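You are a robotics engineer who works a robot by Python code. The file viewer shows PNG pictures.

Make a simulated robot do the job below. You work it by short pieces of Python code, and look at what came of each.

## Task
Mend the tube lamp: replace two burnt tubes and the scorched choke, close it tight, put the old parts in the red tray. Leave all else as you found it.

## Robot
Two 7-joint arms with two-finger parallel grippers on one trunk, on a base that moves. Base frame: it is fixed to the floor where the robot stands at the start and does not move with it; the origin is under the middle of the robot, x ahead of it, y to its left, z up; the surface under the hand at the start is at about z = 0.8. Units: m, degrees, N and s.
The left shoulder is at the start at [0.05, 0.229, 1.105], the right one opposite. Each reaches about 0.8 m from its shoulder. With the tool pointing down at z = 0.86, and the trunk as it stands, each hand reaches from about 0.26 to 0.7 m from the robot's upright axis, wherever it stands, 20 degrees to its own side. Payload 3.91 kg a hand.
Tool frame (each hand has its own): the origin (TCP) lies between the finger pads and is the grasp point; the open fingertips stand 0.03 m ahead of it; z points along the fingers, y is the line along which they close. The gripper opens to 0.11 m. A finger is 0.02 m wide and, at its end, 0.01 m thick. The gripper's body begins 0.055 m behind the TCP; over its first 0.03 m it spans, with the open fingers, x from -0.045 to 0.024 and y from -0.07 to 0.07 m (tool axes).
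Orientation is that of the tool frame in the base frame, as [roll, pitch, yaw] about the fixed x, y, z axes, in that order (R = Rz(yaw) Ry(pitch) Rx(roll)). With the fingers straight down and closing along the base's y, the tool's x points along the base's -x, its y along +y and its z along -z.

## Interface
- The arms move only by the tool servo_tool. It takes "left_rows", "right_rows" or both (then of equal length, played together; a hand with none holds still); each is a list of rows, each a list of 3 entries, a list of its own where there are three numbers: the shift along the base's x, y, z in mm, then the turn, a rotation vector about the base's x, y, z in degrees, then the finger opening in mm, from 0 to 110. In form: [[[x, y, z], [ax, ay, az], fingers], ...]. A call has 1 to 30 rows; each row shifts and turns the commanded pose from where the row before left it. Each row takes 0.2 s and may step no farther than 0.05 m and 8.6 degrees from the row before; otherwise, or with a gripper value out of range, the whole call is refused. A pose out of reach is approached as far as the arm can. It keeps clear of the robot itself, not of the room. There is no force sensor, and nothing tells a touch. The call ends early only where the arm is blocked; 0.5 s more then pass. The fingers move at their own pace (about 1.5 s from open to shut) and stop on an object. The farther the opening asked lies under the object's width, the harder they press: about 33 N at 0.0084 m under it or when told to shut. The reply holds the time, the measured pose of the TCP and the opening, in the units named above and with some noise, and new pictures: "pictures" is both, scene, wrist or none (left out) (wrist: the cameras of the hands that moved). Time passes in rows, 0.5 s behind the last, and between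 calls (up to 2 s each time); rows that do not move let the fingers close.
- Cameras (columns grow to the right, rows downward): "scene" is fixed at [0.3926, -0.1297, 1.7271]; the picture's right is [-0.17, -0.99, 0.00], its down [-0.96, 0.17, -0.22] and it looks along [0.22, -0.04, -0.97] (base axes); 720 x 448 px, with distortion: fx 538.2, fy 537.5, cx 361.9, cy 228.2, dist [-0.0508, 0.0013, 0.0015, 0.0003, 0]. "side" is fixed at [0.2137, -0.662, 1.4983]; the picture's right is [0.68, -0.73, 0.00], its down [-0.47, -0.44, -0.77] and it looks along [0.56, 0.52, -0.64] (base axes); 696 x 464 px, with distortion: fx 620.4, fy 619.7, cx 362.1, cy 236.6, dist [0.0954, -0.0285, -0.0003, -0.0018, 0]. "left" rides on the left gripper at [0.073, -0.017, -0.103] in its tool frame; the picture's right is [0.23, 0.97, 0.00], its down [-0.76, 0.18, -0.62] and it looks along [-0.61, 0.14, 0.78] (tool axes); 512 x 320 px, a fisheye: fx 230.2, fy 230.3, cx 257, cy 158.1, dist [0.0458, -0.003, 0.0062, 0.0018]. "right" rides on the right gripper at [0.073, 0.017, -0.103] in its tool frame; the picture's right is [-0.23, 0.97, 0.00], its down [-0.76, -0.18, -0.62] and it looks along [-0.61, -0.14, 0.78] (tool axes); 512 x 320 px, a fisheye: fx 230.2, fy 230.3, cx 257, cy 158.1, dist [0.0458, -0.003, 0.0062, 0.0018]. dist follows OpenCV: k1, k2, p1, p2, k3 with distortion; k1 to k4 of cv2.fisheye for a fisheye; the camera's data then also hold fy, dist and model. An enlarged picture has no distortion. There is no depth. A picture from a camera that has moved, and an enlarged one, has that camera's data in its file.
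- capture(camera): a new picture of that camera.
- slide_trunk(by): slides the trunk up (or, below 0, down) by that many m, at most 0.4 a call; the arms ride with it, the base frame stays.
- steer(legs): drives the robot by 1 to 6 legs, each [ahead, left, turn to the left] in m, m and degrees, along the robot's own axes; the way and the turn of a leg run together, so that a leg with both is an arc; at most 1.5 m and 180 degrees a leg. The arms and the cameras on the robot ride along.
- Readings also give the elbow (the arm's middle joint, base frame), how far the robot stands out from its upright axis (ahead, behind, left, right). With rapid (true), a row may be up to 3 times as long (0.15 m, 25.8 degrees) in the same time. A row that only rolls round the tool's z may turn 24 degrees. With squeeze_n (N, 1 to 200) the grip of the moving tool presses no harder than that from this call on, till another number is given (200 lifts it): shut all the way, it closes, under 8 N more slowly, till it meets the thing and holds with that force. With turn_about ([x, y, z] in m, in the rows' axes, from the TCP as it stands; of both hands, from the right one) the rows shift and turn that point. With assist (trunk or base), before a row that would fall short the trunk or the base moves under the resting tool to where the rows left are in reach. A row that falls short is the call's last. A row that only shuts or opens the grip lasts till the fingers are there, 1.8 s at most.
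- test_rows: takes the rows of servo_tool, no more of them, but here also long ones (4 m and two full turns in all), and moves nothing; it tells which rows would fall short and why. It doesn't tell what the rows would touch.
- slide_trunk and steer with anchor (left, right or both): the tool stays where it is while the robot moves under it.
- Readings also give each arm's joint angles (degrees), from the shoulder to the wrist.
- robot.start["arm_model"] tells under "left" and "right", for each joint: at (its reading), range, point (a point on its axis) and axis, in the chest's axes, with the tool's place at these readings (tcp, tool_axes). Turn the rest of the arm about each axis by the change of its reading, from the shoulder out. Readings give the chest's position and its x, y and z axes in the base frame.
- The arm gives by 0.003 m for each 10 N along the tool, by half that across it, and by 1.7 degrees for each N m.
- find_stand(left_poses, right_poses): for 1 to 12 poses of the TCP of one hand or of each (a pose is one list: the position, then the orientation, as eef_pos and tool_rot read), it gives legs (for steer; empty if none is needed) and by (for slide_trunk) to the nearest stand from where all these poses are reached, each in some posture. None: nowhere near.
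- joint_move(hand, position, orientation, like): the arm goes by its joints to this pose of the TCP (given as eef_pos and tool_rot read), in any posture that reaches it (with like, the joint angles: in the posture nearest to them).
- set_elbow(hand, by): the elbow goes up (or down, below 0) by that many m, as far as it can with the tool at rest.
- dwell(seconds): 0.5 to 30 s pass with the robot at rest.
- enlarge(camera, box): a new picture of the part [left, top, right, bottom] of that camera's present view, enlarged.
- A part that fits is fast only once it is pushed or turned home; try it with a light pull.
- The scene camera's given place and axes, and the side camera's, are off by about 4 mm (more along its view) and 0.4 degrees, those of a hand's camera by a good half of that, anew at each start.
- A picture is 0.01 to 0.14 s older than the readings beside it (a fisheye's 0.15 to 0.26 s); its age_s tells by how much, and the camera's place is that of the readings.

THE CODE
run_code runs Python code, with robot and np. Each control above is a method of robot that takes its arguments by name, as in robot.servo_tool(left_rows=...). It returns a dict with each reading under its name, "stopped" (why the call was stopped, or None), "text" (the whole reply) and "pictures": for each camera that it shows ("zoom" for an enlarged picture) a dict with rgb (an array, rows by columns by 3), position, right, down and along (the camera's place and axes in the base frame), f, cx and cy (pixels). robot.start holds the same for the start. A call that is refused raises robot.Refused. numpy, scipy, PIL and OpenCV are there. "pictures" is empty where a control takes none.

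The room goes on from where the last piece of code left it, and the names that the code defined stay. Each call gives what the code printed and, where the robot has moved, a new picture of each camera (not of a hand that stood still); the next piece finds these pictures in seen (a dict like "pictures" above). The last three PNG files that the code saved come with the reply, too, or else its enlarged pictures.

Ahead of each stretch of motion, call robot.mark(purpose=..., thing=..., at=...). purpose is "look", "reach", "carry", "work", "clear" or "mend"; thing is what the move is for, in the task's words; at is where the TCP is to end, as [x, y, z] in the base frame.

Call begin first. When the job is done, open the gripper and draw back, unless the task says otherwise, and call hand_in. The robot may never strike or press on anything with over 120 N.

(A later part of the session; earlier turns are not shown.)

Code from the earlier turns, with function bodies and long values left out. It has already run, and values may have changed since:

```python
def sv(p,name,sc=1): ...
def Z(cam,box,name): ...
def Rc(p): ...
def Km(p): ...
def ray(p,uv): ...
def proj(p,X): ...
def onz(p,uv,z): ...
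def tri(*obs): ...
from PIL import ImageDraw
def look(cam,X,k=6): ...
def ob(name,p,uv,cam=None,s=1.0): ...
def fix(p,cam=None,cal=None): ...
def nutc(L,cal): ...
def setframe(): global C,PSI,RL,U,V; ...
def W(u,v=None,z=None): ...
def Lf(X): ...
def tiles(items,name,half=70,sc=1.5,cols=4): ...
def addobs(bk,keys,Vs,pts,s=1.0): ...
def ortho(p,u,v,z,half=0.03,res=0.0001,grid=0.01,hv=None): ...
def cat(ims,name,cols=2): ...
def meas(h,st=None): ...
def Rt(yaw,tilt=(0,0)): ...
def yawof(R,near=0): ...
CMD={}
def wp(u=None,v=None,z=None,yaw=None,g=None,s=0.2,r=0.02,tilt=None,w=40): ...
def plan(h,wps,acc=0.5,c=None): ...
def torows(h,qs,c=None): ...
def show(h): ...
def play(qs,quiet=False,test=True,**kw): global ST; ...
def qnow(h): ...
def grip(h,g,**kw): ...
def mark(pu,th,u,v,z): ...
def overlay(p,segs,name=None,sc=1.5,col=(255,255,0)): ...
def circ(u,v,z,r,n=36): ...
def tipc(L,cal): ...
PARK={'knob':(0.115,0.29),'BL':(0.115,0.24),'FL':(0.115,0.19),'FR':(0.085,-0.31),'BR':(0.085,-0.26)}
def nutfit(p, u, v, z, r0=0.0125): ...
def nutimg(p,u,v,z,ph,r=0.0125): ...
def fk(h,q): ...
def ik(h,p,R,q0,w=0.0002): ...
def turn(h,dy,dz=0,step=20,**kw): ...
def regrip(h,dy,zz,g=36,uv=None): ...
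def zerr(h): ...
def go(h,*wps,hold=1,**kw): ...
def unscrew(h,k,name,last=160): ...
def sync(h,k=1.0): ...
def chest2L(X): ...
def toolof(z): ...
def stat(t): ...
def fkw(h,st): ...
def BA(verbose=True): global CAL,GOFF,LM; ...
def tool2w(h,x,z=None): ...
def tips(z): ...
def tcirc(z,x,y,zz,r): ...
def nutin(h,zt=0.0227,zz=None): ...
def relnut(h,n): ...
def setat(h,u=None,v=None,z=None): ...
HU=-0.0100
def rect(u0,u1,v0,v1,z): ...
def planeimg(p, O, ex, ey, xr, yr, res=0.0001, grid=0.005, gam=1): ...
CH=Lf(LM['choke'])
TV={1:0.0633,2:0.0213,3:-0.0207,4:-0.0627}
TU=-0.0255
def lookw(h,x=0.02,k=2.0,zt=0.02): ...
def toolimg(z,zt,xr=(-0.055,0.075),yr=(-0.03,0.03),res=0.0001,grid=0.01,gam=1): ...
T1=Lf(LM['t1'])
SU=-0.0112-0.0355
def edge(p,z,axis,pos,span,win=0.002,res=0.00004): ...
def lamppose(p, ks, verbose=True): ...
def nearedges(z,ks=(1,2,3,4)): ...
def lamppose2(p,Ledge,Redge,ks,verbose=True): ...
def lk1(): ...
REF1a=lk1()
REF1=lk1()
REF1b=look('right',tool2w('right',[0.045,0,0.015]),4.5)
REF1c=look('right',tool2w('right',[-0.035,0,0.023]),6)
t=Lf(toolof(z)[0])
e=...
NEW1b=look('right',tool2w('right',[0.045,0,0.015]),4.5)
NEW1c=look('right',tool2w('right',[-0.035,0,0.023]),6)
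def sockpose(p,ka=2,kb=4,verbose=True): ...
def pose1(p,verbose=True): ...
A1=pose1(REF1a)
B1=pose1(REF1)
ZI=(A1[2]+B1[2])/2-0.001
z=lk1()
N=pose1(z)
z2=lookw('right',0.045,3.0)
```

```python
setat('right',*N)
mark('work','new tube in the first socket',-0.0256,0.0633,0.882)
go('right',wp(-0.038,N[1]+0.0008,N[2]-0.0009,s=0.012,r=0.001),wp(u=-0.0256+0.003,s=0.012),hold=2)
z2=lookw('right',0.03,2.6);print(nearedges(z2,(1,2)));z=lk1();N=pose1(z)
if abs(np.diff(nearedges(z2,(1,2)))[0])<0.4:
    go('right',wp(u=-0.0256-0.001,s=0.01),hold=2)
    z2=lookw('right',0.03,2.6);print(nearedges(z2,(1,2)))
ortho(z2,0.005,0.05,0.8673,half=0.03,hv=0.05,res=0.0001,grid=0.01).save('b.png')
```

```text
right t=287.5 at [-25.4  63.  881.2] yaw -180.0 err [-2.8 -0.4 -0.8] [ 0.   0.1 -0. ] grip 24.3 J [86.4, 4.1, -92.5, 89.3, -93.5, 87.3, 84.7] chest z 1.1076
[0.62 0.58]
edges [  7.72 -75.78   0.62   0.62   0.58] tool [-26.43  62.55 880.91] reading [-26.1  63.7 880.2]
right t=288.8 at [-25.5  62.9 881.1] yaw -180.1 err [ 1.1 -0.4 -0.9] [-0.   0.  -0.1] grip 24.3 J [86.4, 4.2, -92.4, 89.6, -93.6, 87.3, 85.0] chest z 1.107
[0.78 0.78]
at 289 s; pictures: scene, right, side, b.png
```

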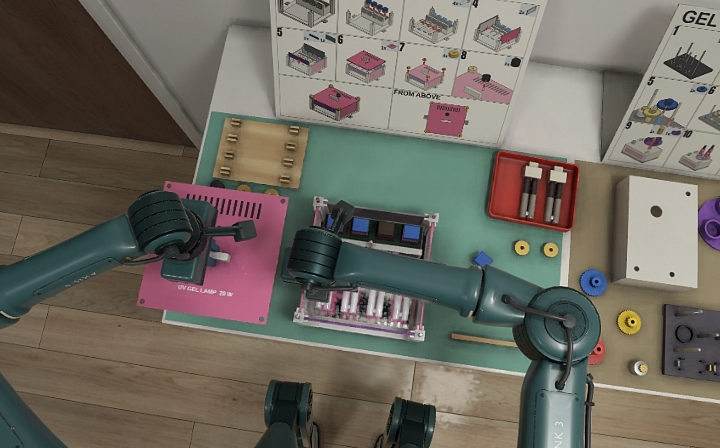

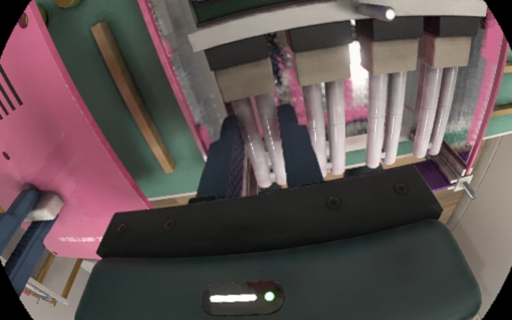

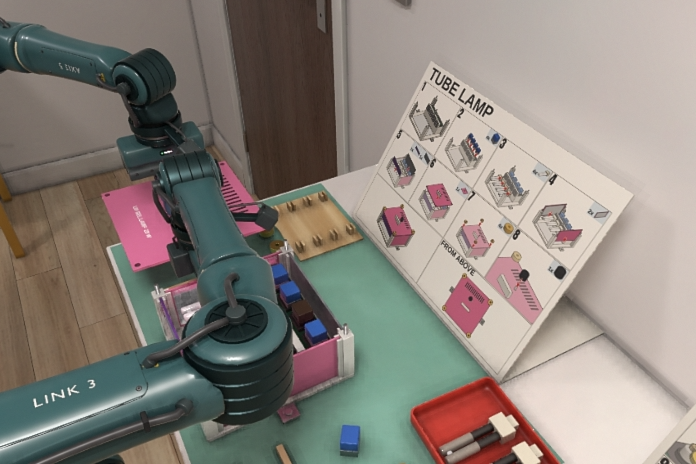

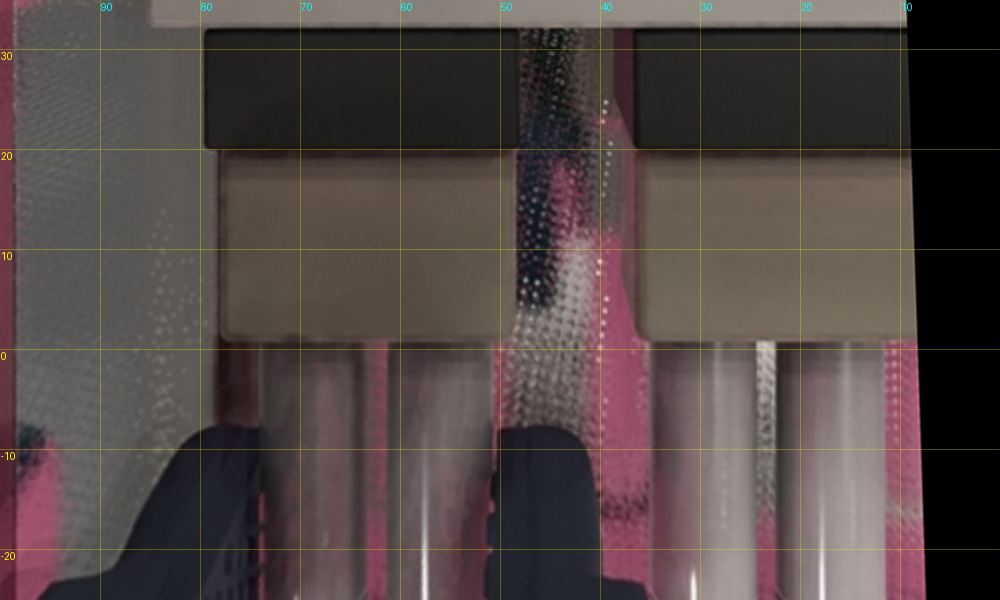

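```python
mark('clear','new tube in the first socket',-0.026,0.063,0.94)
grip('right',29.5)
CU=0.0676;CZ=0.878
mark('reach','scorched choke',CU,TV[3],CZ+0.019)
go('right',wp(z=0.948,s=0.08,r=0.01),wp(CU,TV[3],0.948,g=32,s=0.15,r=0.01),wp(z=0.918,s=0.05),hold=2)
z=lookw('right',0.0,2.4,0.04);t=Lf(toolof(z)[0]);print(t);CH0=z
ortho(z,0.065,-0.021,CZ,half=0.035,hv=0.07,res=0.00012).save('a.png')
```

```text
right t=289.4 at [-27.6  62.9 881.8] yaw -180.0 err [-1.  -0.4 -0.2] [-0.  0. -0.] grip 29.2 J [86.4, 4.2, -92.5, 89.8, -93.6, 87.3, 85.1] chest z 1.107
right t=292.7 at [ 68.3 -20.2 916.3] yaw -179.7 err [ 0.7  0.5 -1.7] [0.1 0.3 0.3] grip 32.0 J [89.1, 13.6, -89.0, 79.1, -90.7, 90.6, 64.8] chest z 1.107
[ 0.0666 -0.0213  0.9155]
at 293 s; pictures: scene, right, side, a.png
```

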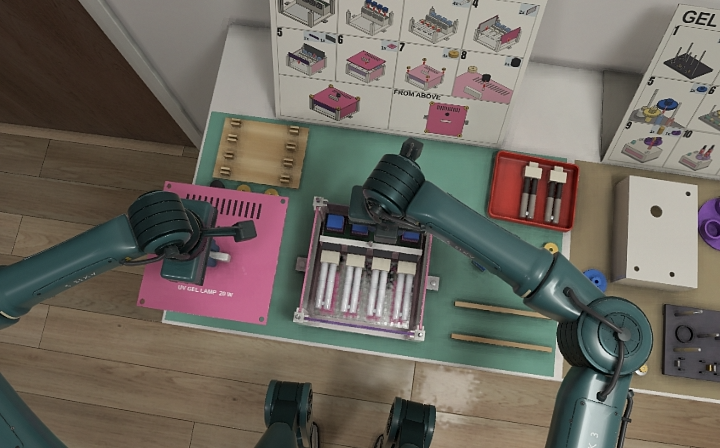

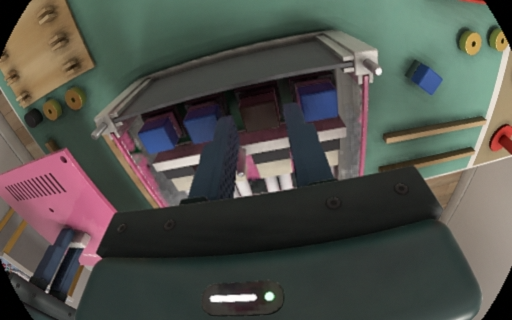

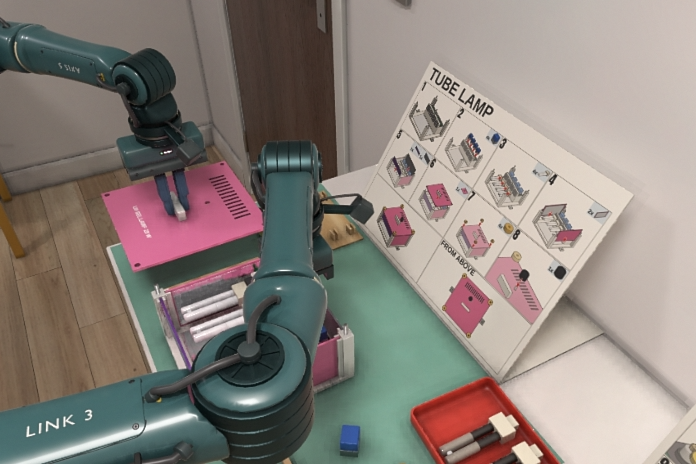

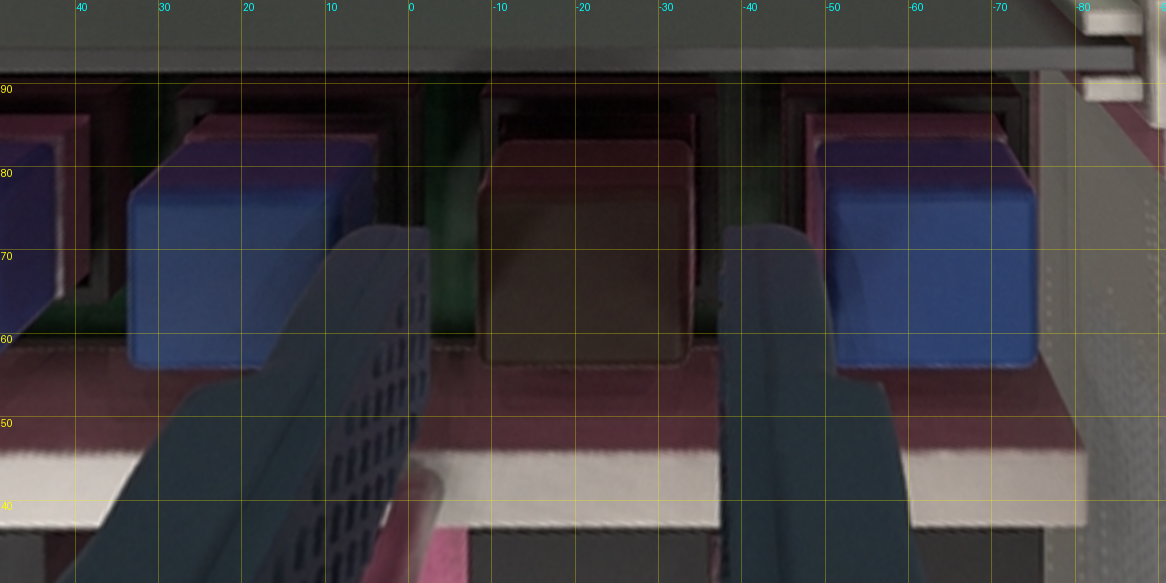

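```python
def chpose(p,verbose=True):
    zb=CZ;La,Ra=TV[2]+0.0128,TV[4]-0.0128
    L=edge(p,zb,'v',La,(0.060,0.073),0.003);Rr=edge(p,zb,'v',Ra,(0.060,0.073),0.003)
    n0=edge(p,zb,'u',0.0566,(TV[2]+.002,TV[2]+.010),0.003);n1=edge(p,zb,'u',0.0566,(TV[4]-.010,TV[4]+.002),0.003)
    c=Lf(fix(p)['position']);t=Lf(toolof(p)[0]);s=(La-Ra)/(L-Rr)
    out=t+np.array([0.0566-s*((n0+n1)/2-c[0]),(La+Ra)/2-s*((L+Rr)/2-c[1]),zb+s*(c[2]-zb)])-c
    if verbose: print('edges',np.round(np.array([L,Rr,n0,n1])*1000,2),'tool',(out*1000).round(2),'reading',(t*1000).round(1),'yaw',yawof(toolof(p)[1],-180)+np.degrees((n0-n1)/0.094))
    return out
N=chpose(z);setat('right',*N)
go('right',wp(CU,TV[3],0.897,s=0.03))
grip('right',0,squeeze_n=200)
def lkc(): return lookw('right',0.0,2.4,0.025)
RCa=lkc();AC=chpose(RCa);RCb=look('right',tool2w('right',[0.002,0,0.025]),5.5)
mark('work','scorched choke',CU,TV[3],0.912)
go('right',wp(z=0.912,s=0.02),hold=1)
RC=lkc();BC=chpose(RC);RCc=look('right',tool2w('right',[0.002,0,0.025]),5.5)
cat([ortho(p,0.07,-0.021,CZ,half=0.03,hv=0.07,res=0.00014) for p in(RCa,RC)],'a.png',1)
cat([toolimg(p,0.019,xr=(-0.02,0.03),yr=(-0.022,0.022),res=0.00007,grid=0.005,gam=.6) for p in(RCb,RCc)],'b.png',2)
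```

```text
edges [ 33.76 -75.64  55.66  55.82] tool [ 67.65 -21.09 915.71] reading [ 66.6 -21.3 915.5] yaw -179.99477507715167
right t=294.2 at [ 66.6 -19.8 897.3] yaw -180.0 err [-1.   0.9  0.3] [ 0.1  0.4 -0. ] grip 32.0 J [87.6, 13.6, -90.0, 79.2, -91.9, 89.0, 64.9] chest z 1.107
right t=294.8 at [ 66.5 -20.1 897.2] yaw -179.9 err [-1.1  0.6  0.2] [0.2 0.  0.1] grip 25.2 J [87.6, 13.7, -90.1, 79.5, -92.2, 88.9, 65.1] chest z 1.107
edges [ 34.92 -74.24  56.58  56.78] tool [ 66.88 -21.05 898.4 ] reading [ 66.6 -19.9 897.9] yaw -179.98341731011863
right t=296.4 at [ 67.5 -19.5 912.6] yaw -179.9 err [-0.1  1.2  0.6] [0.2 0.1 0.1] grip 24.8 J [88.8, 13.6, -89.2, 79.2, -91.1, 90.2, 65.0] chest z 1.107
edges [ 34.44 -74.76  55.9   55.74] tool [ 67.85 -20.34 912.21] reading [ 66.8 -19.7 911.7] yaw -179.87446856146937
at 296 s; pictures: scene, right, side, a.png, b.png
```

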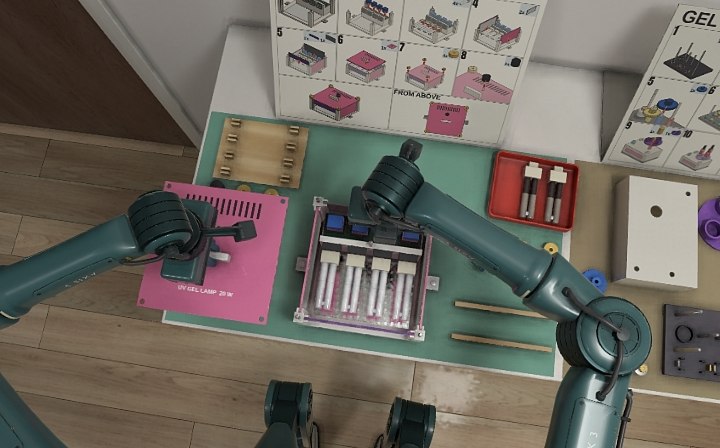

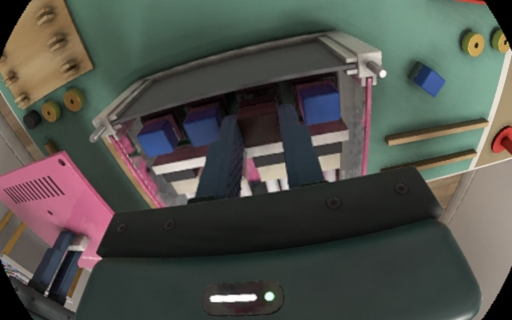

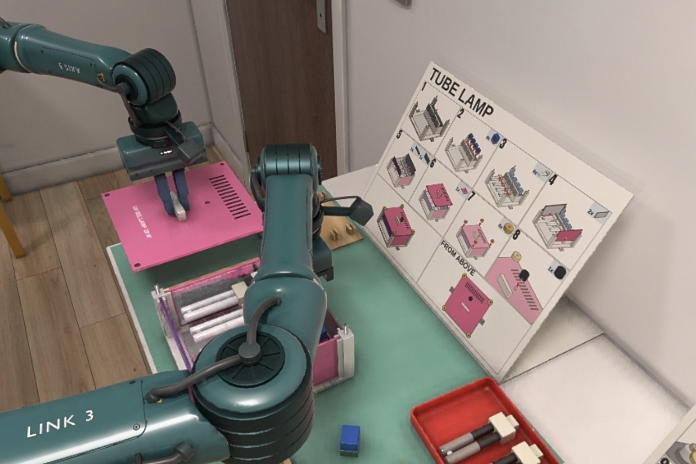

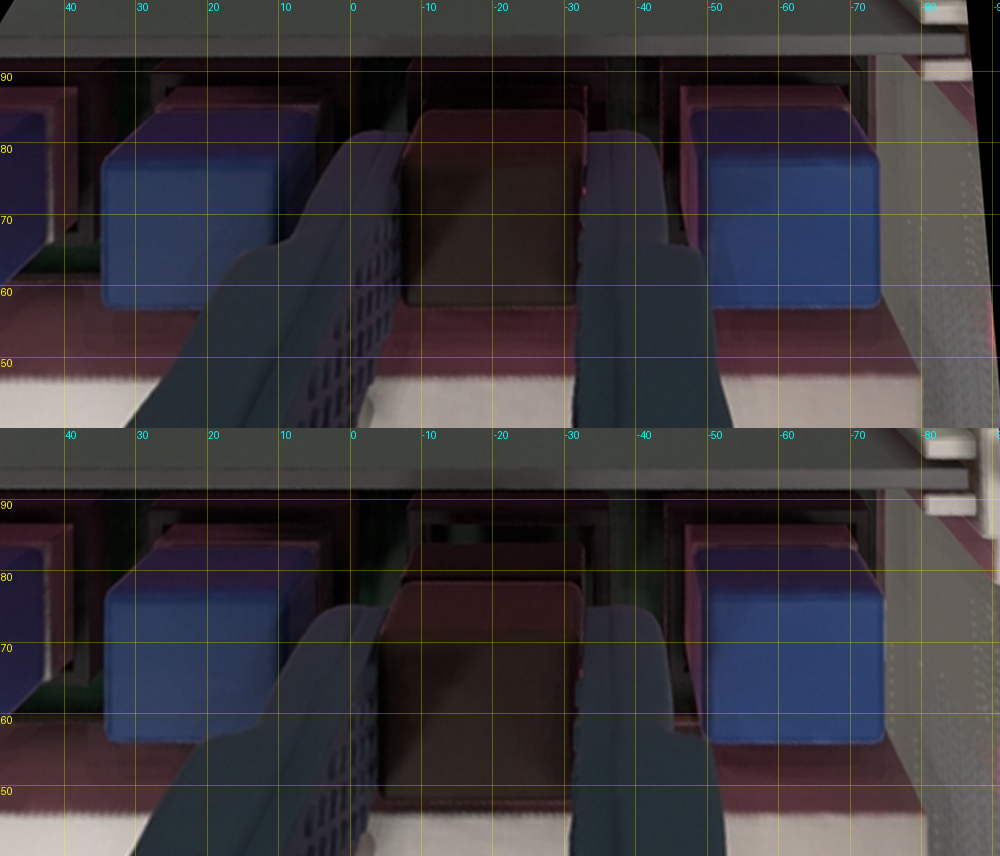

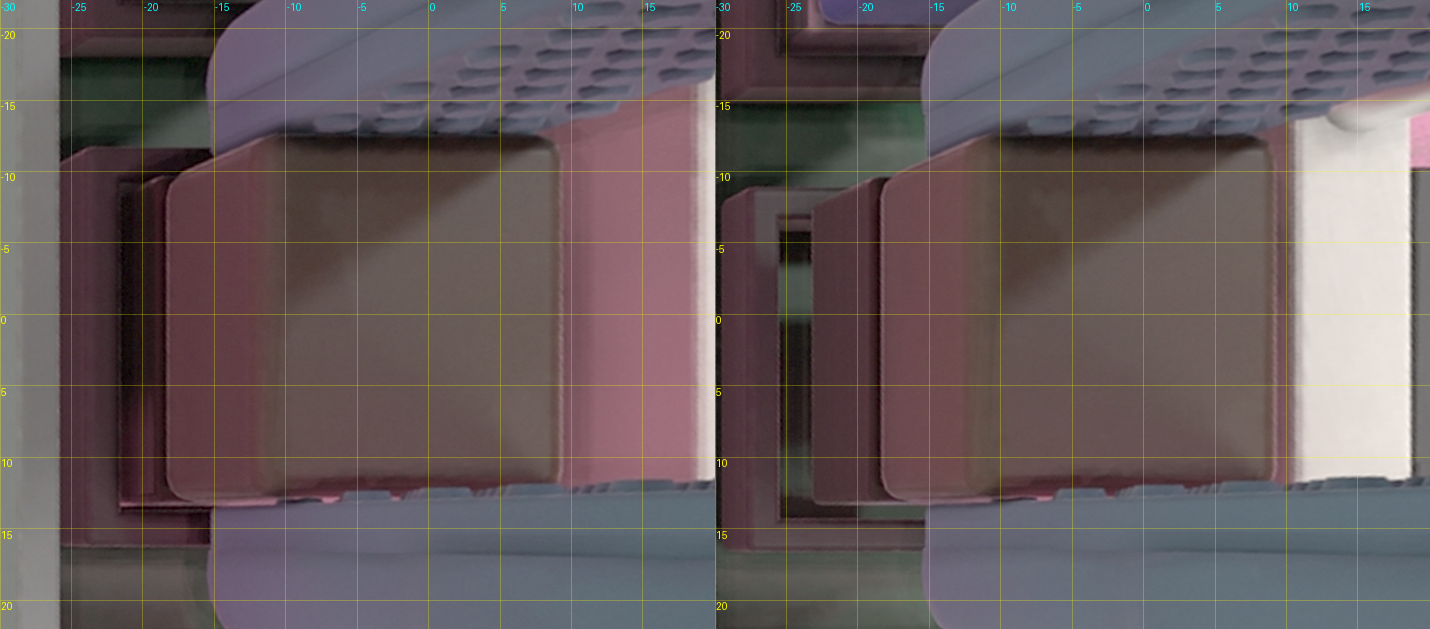

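```python
mark('carry','scorched choke to the red tray',0.17,-0.228,0.85)
go('right',wp(z=0.968,s=0.1,r=0.012),wp(0.155,-0.20,0.96,-182.7,r=0.035),wp(0.17,-0.228,0.9,r=0.015),wp(z=0.85,s=0.05),hold=1)
mark('clear','scorched choke in the red tray',0.17,-0.228,0.89)
grip('right',30)
mark('reach','spare choke',CH[0],CH[1],0.846)
go('right',wp(z=0.89,s=0.1,r=0.012),wp(CH[0],CH[1],0.895,-215.3,38,r=0.012),wp(z=0.867,s=0.05),hold=2)
z=look('right',tool2w('right',[0.0,0,0.04]),5);t=Lf(toolof(z)[0]);print(t)
toolimg(z,t[2]-0.8255,xr=(-0.025,0.03),yr=(-0.025,0.025),res=0.00007,grid=0.005,gam=.7).save('a.png')
a=look('scene',W(0.0676,-0.021,0.86),6)
ortho(a,0.067,-0.021,0.8575,half=0.025,hv=0.06,res=0.0001).save('b.png')
```

```text
right t=300.2 at [ 168.6 -229.4  851.1] yaw -182.7 err [-1.4 -1.4  1.1] [-0.2  0.3 -0. ] grip 24.8 J [82.8, 27.4, -89.5, 56.8, -93.8, 84.4, 31.8] chest z 1.107
right t=301.0 at [ 169.2 -228.9  850.4] yaw -182.7 err [-0.8 -0.9  0.4] [-0.2  0.3 -0. ] grip 30.1 J [82.9, 27.4, -89.4, 56.7, -93.8, 84.5, 31.8] chest z 1.107
right t=303.7 at [  46.6 -193.4  868.3] yaw -215.1 err [-0.8 -0.   1.3] [-0.  -0.2  0.2] grip 37.9 J [85.3, 42.6, -91.9, 97.5, -94.3, 85.3, 89.9] chest z 1.1031
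[ 0.0467 -0.1933  0.8664]
at 304 s; pictures: scene, right, side, a.png, b.png
```

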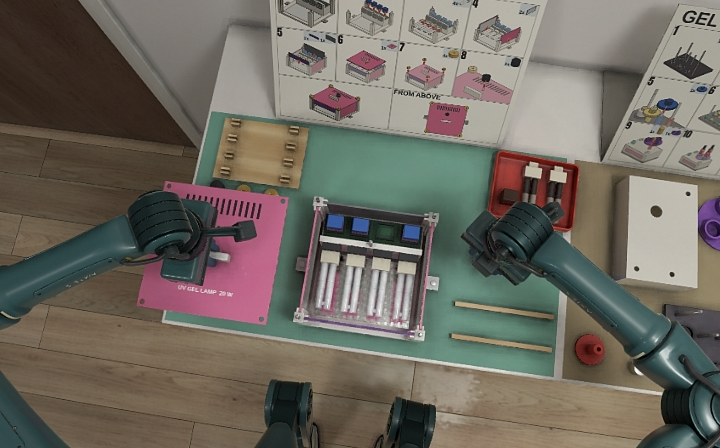

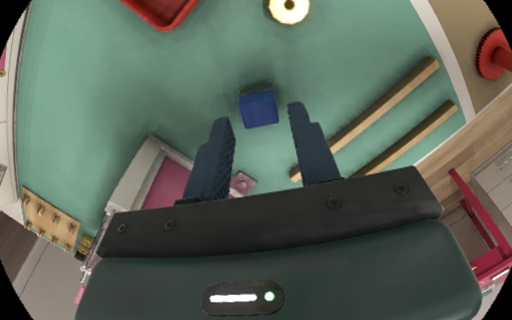

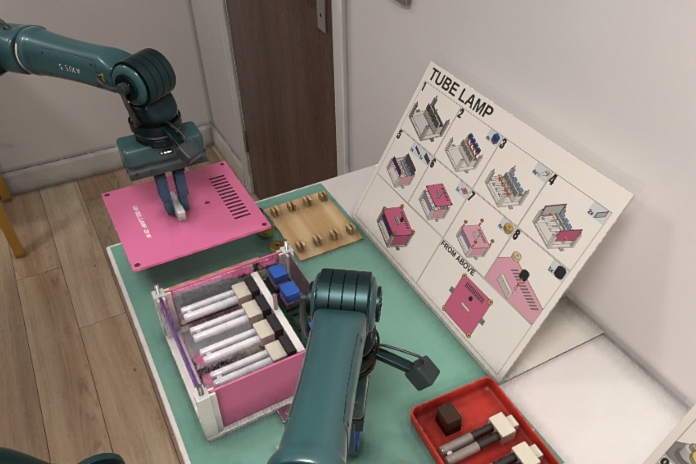

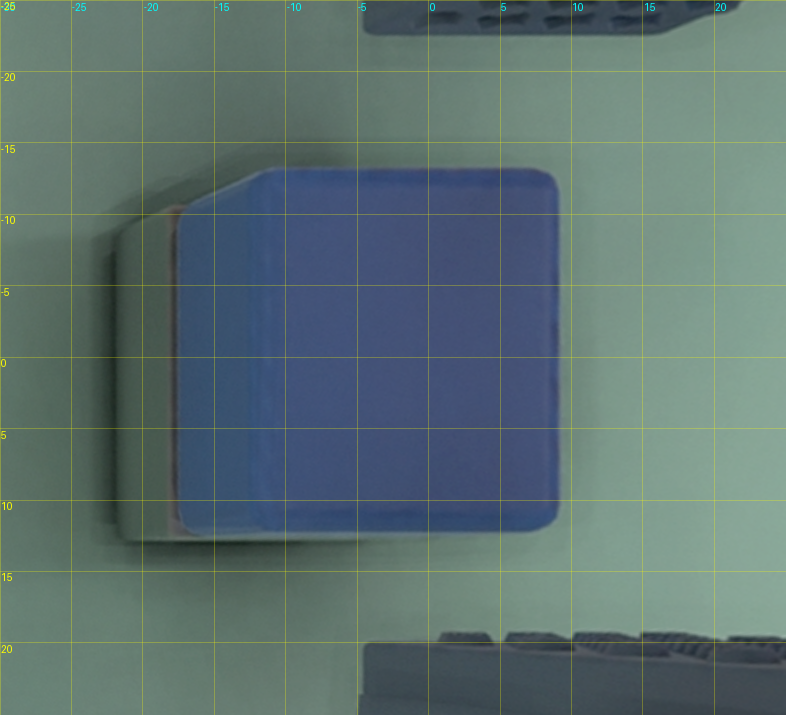

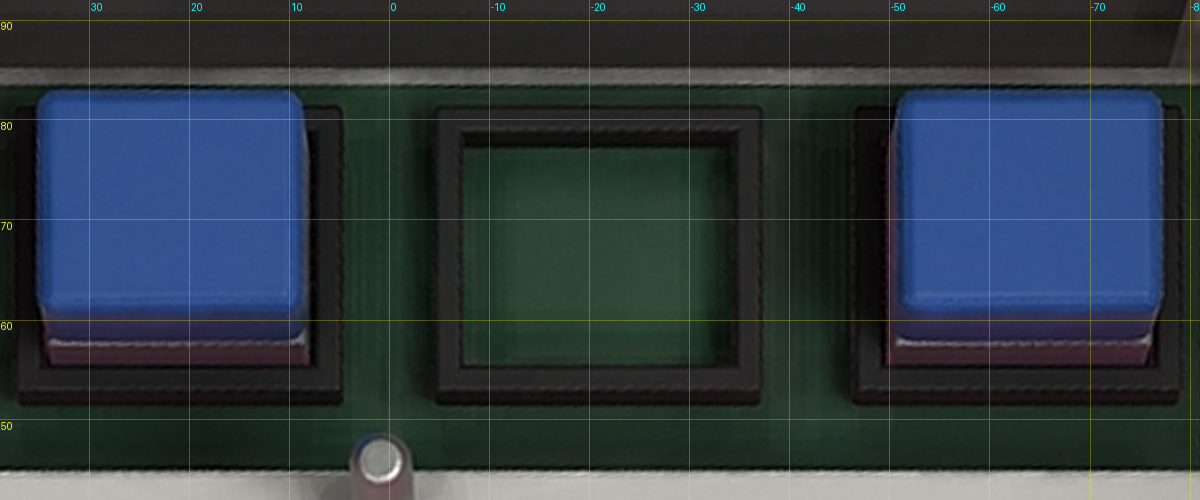

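```python
setat('right',*t)
go('right',wp(t[0]+0.0011,t[1]-0.0004,t[2]-0.0205,s=0.04))
grip('right',0)
mark('carry','new choke to its socket',CU,TV[3],0.898)
go('right',wp(z=0.95,yaw=-205,s=0.15,r=0.02),wp(0.06,-0.13,0.968,-190,r=0.02),wp(CU,TV[3],0.965,-180,r=0.012),wp(z=0.916,s=0.06),hold=2)
z=lkc();N=chpose(z);zc=look('right',tool2w('right',[0.002,0,0.025]),5.5)
cat([ortho(p,0.07,-0.021,CZ,half=0.03,hv=0.07,res=0.00014) for p in(RC,z)],'a.png',1)
cat([toolimg(p,0.019,xr=(-0.02,0.03),yr=(-0.022,0.022),res=0.00007,grid=0.005,gam=.6) for p in(RCc,zc)],'b.png',2)
```

```text
right t=305.0 at [  47.9 -194.6  848.2] yaw -215.1 err [ 0.1 -0.9  2.3] [-0.  -0.2  0.2] grip 37.9 J [83.3, 42.3, -92.8, 96.5, -95.9, 83.2, 89.5] chest z 1.1031
right t=305.8 at [  48.1 -194.6  848.2] yaw -215.1 err [ 0.2 -1.   2.3] [-0.  -0.2  0.2] grip 25.3 J [83.3, 42.3, -92.8, 96.5, -95.9, 83.3, 89.5] chest z 1.1031
right t=309.3 at [ 68.4 -21.7 917. ] yaw -180.0 err [ 0.8 -1.   1. ] [ 0.2 -0.  -0. ] grip 25.3 J [90.0, 13.7, -89.5, 79.2, -90.0, 90.3, 65.0] chest z 1.1045
edges [ 33.56 -76.    56.18  56.3 ] tool [ 68.16 -20.38 916.71] reading [ 67.8 -20.9 916.7] yaw -180.1207339630135
at 309 s; pictures: scene, right, side, a.png, b.png
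```

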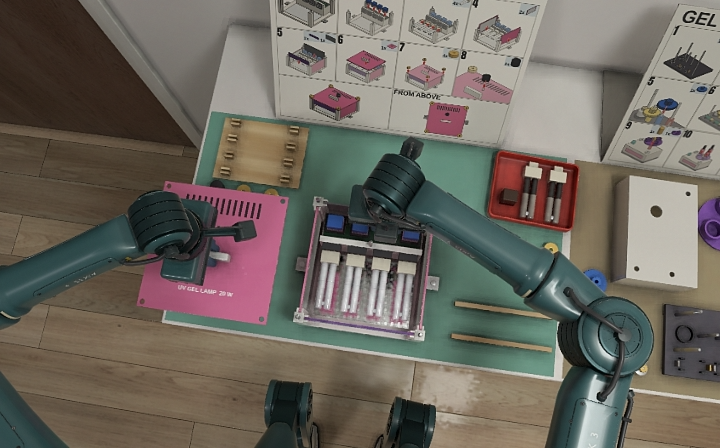

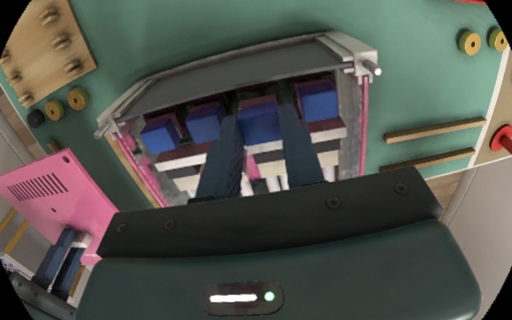

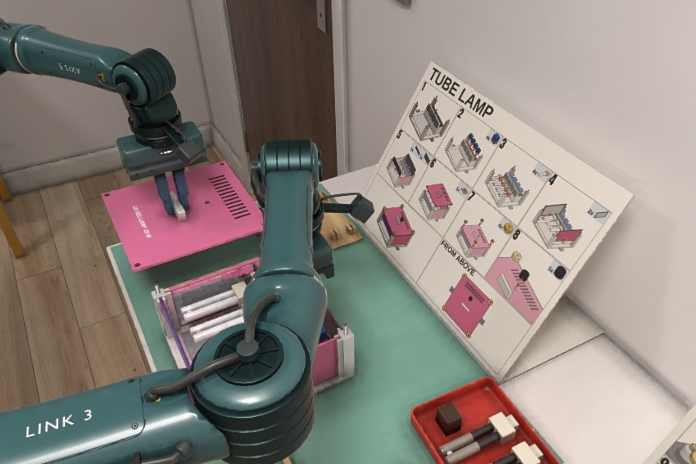

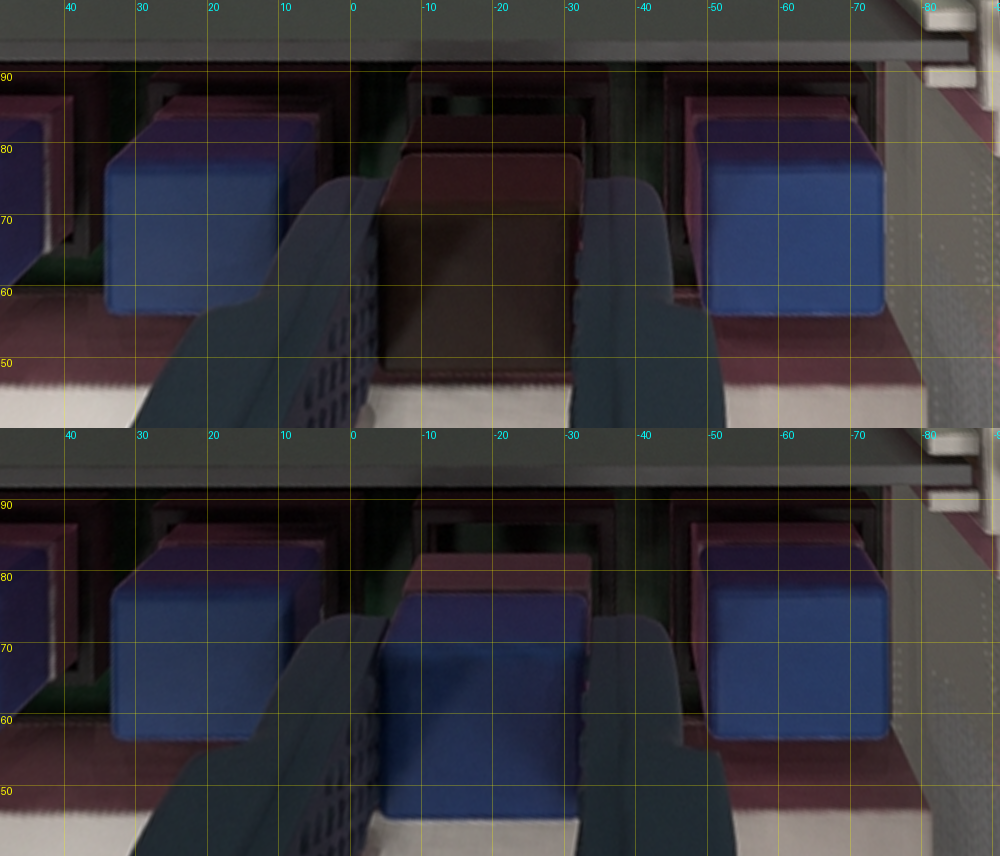

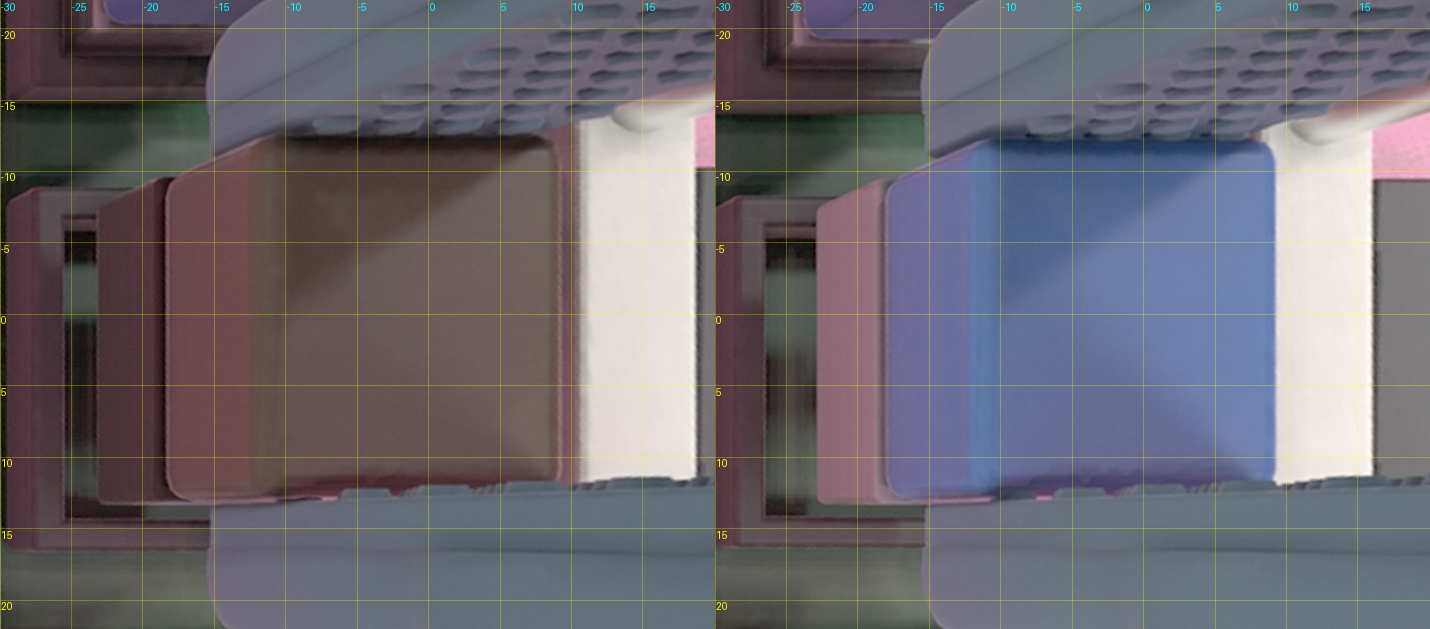

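```python
setat('right',*N)
go('right',wp(0.0677,-0.0209,0.9095,s=0.02),hold=2)
z=lkc();N=chpose(z)
assert abs(N[0]-0.0677)<0.002 and abs(N[1]+0.0209)<0.002
setat('right',*N)
mark('work','new choke in its socket',0.0677,-0.0209,0.8995)
go('right',wp(0.0677,-0.0209,0.907,s=0.01,r=0.001),wp(z=0.8995-0.005,s=0.015),hold=2)
z=lkc();N=chpose(z)
cat([ortho(p,0.07,-0.021,CZ,half=0.03,hv=0.07,res=0.00014) for p in(RCa,z)],'a.png',1)
```

```text
right t=310.6 at [ 67.1 -20.5 910.5] yaw -180.0 err [-0.6  0.4  1. ] [ 0.2 -0.  -0. ] grip 25.3 J [89.4, 13.8, -89.8, 79.4, -90.5, 89.7, 65.2] chest z 1.1045
edges [ 32.76 -76.2   55.74  55.7 ] tool [ 67.5  -20.5  910.35] reading [ 66.1 -21.4 909.6] yaw -180.01895843836158
right t=312.7 at [ 67.8 -21.5 898.7] yaw -180.0 err [ 0.1 -0.6  4.2] [ 0.2 -0.1 -0. ] grip 25.3 J [88.3, 13.8, -90.5, 79.3, -91.5, 88.7, 65.1] chest z 1.1046
edges [ 33.96 -75.08  57.78  57.86] tool [ 67.75 -21.13 899.71] reading [ 68.5 -20.9 899.1] yaw -180.15818312107396
at 313 s; pictures: scene, right, side, a.png
```

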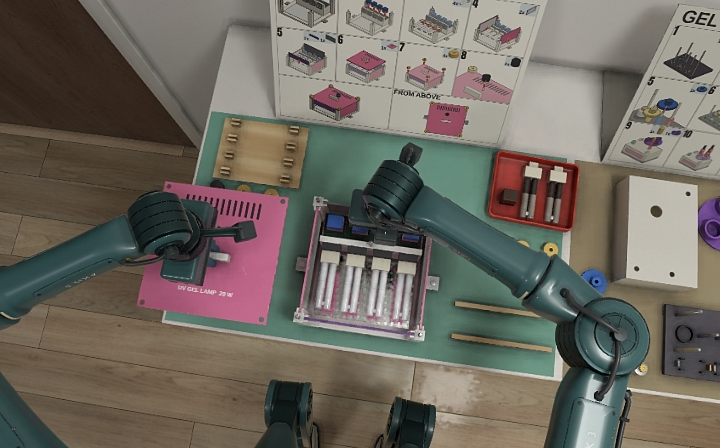

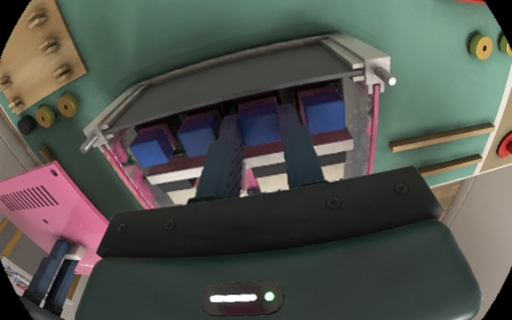

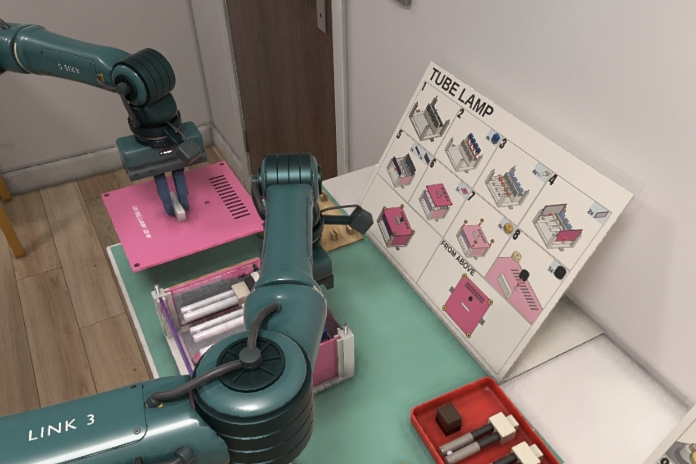

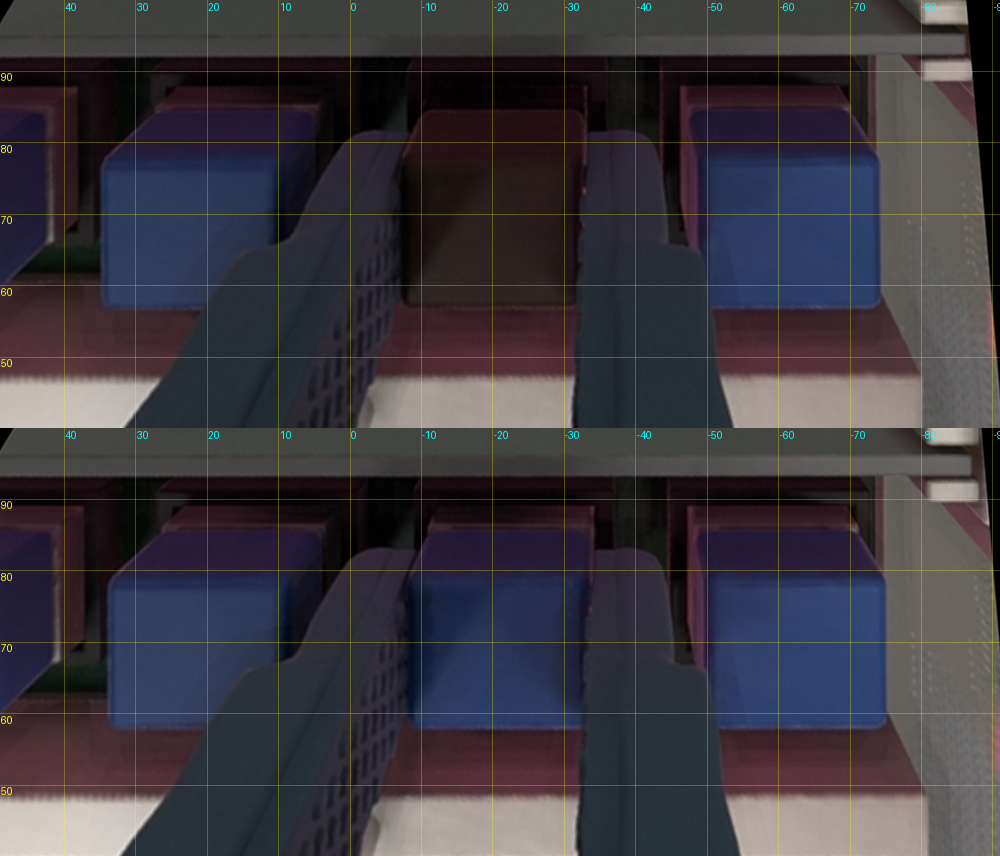

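```python
go('right',wp(z=0.8997+0.0015,s=0.015),hold=2)
z=lkc();N=chpose(z);e3=[edge(z,CZ,'u',0.0566,(v-.004,v+.004),0.003)*1000 for v in(TV[2]+.006,TV[3],TV[4]-.004)];print(np.round(e3,2))
assert abs(e3[1]-(e3[0]+e3[2])/2)<0.3
mark('clear','new choke in its socket',0.085,-0.26,0.95)
grip('right',32)
go('right',wp(z=0.96,s=0.1,r=0.015),wp(*PARK['BR'],0.95,g=40,r=0.02))
IN3=Z('scene',[285,190,450,345],'a.png');IN3['cam']='scene'
IN4=Z('side',[140,225,365,450],'b.png');IN4['cam']='side'
ortho(IN3,0,0,0.865,half=0.11,res=0.0002).save('c.png')
```

```text
right t=314.2 at [ 67.9 -21.6 898.7] yaw -180.0 err [ 0.2 -0.7 -2.5] [ 0.2 -0.  -0. ] grip 25.3 J [88.4, 13.9, -90.5, 79.5, -91.3, 88.7, 65.2] chest z 1.1044
edges [ 33.96 -75.12  57.78  57.86] tool [ 67.82 -21.19 899.68] reading [ 68.6 -21.  899.1] yaw -180.1448665178016
[57.78 57.86 57.86]
right t=315.0 at [ 67.7 -23.4 900.7] yaw -180.0 err [-0.  -2.5 -0.5] [ 0.2 -0.1 -0. ] grip 32.0 J [88.5, 14.0, -90.4, 79.5, -91.3, 88.8, 65.1] chest z 1.1045
right t=317.5 at [  85.7 -260.3  949.9] yaw -180.0 err [ 0.7 -0.3 -0.1] [ 0.2  0.1 -0. ] grip 39.8 J [91.8, 46.0, -86.4, 86.8, -88.9, 95.1, 40.4] chest z 1.1045
at 318 s; pictures: scene, right, side, a.png, b.png, c.png
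```

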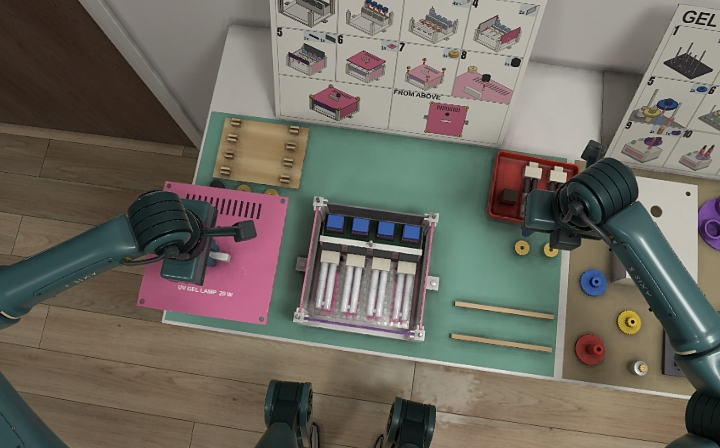

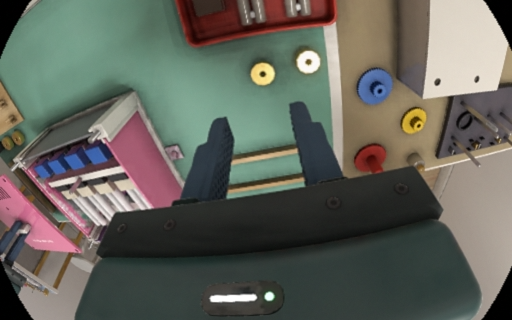

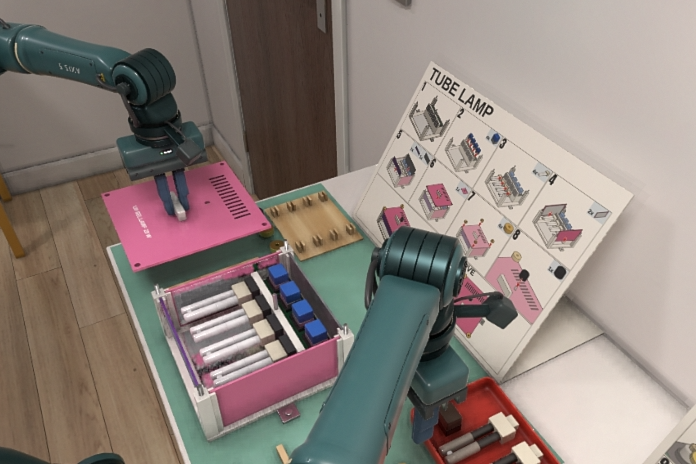

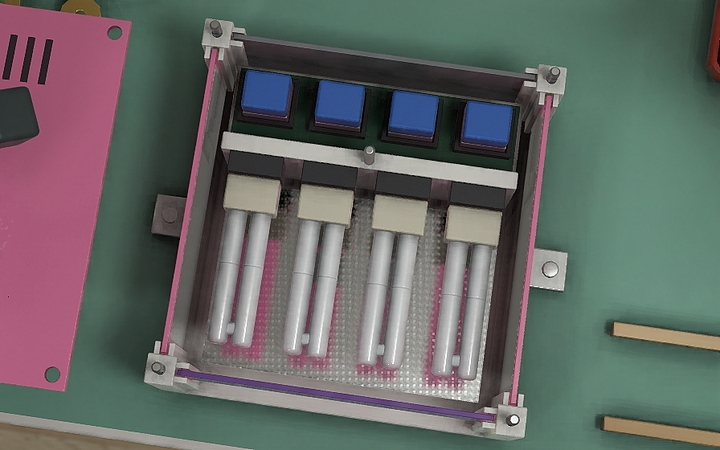

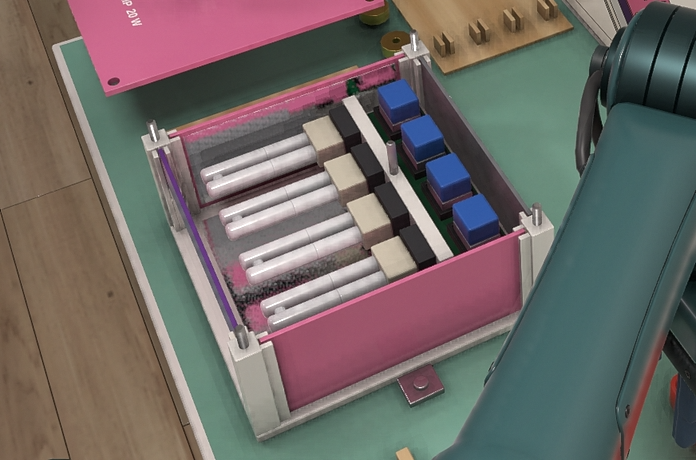

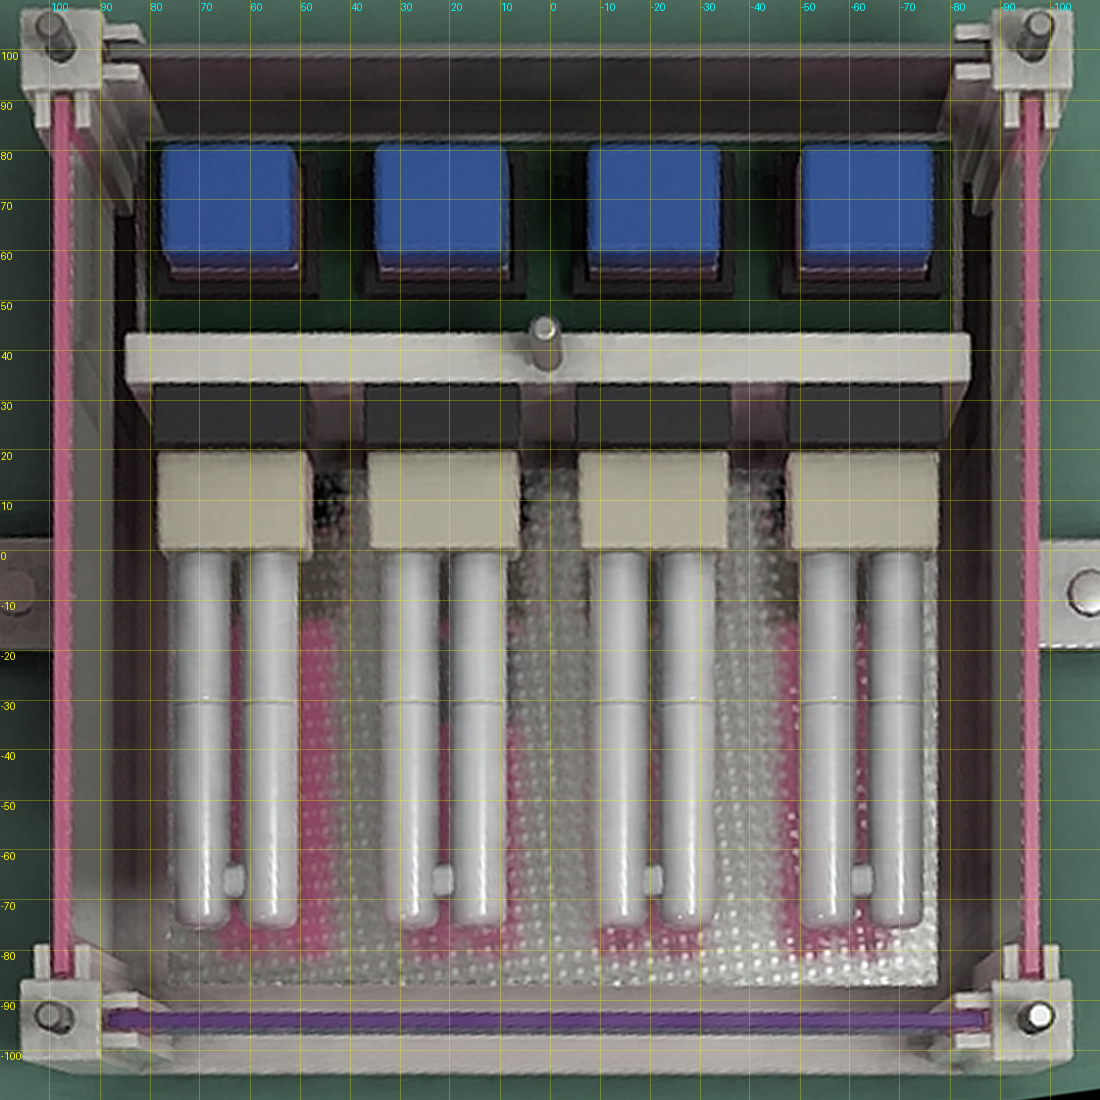

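```python
show('left')
mark('carry','lamp lid',HU,0,0.922)
go('left',wp(z=0.958,v=0.22,s=0.12),wp(HU,0.0,0.958,s=0.16,r=0.012),wp(z=0.940,s=0.04),hold=3)
CN={k:np.array(x) for k,x in dict(BL=(.0952,.0953),BR=(.0952,-.0948),FL=(-.0948,.0953),FR=(-.0948,-.0948)).items()}
def corners(zt,name,cam='scene',ks=None):
    ims=[];P={}
    for k in ks or CN:
        P[k]=look(cam,W(*CN[k],zt),6);im=ortho(P[k],*CN[k],zt,half=0.01,res=0.00005,grid=0);d=ImageDraw.Draw(im)
        d.line([190,200,210,200],fill=(255,255,0));d.line([200,190,200,210],fill=(255,255,0));d.text((3,3),k);ims.append(im)
    cat(ims,name);return P
HP=corners(0.907,'a.png')
```

```text
left t=317.5 at [-20.5 244.1 931.2] yaw 90.4 err [ 4.5 -0.9  1.2] [-0.1  0.2  0.4] grip 11.4 J [91.8, 59.5, -88.9, 115.9, -87.9, 92.0, -32.7] chest z 1.1045
left t=320.9 at [ -6.5  -1.2 939.9] yaw 90.4 err [ 3.5 -1.2 -0.1] [-0.1  0.1  0.4] grip 11.4 J [92.1, 15.8, -88.6, 96.2, -87.6, 91.7, -8.8] chest z 1.1088
at 321 s; pictures: scene, left, side, a.png
```

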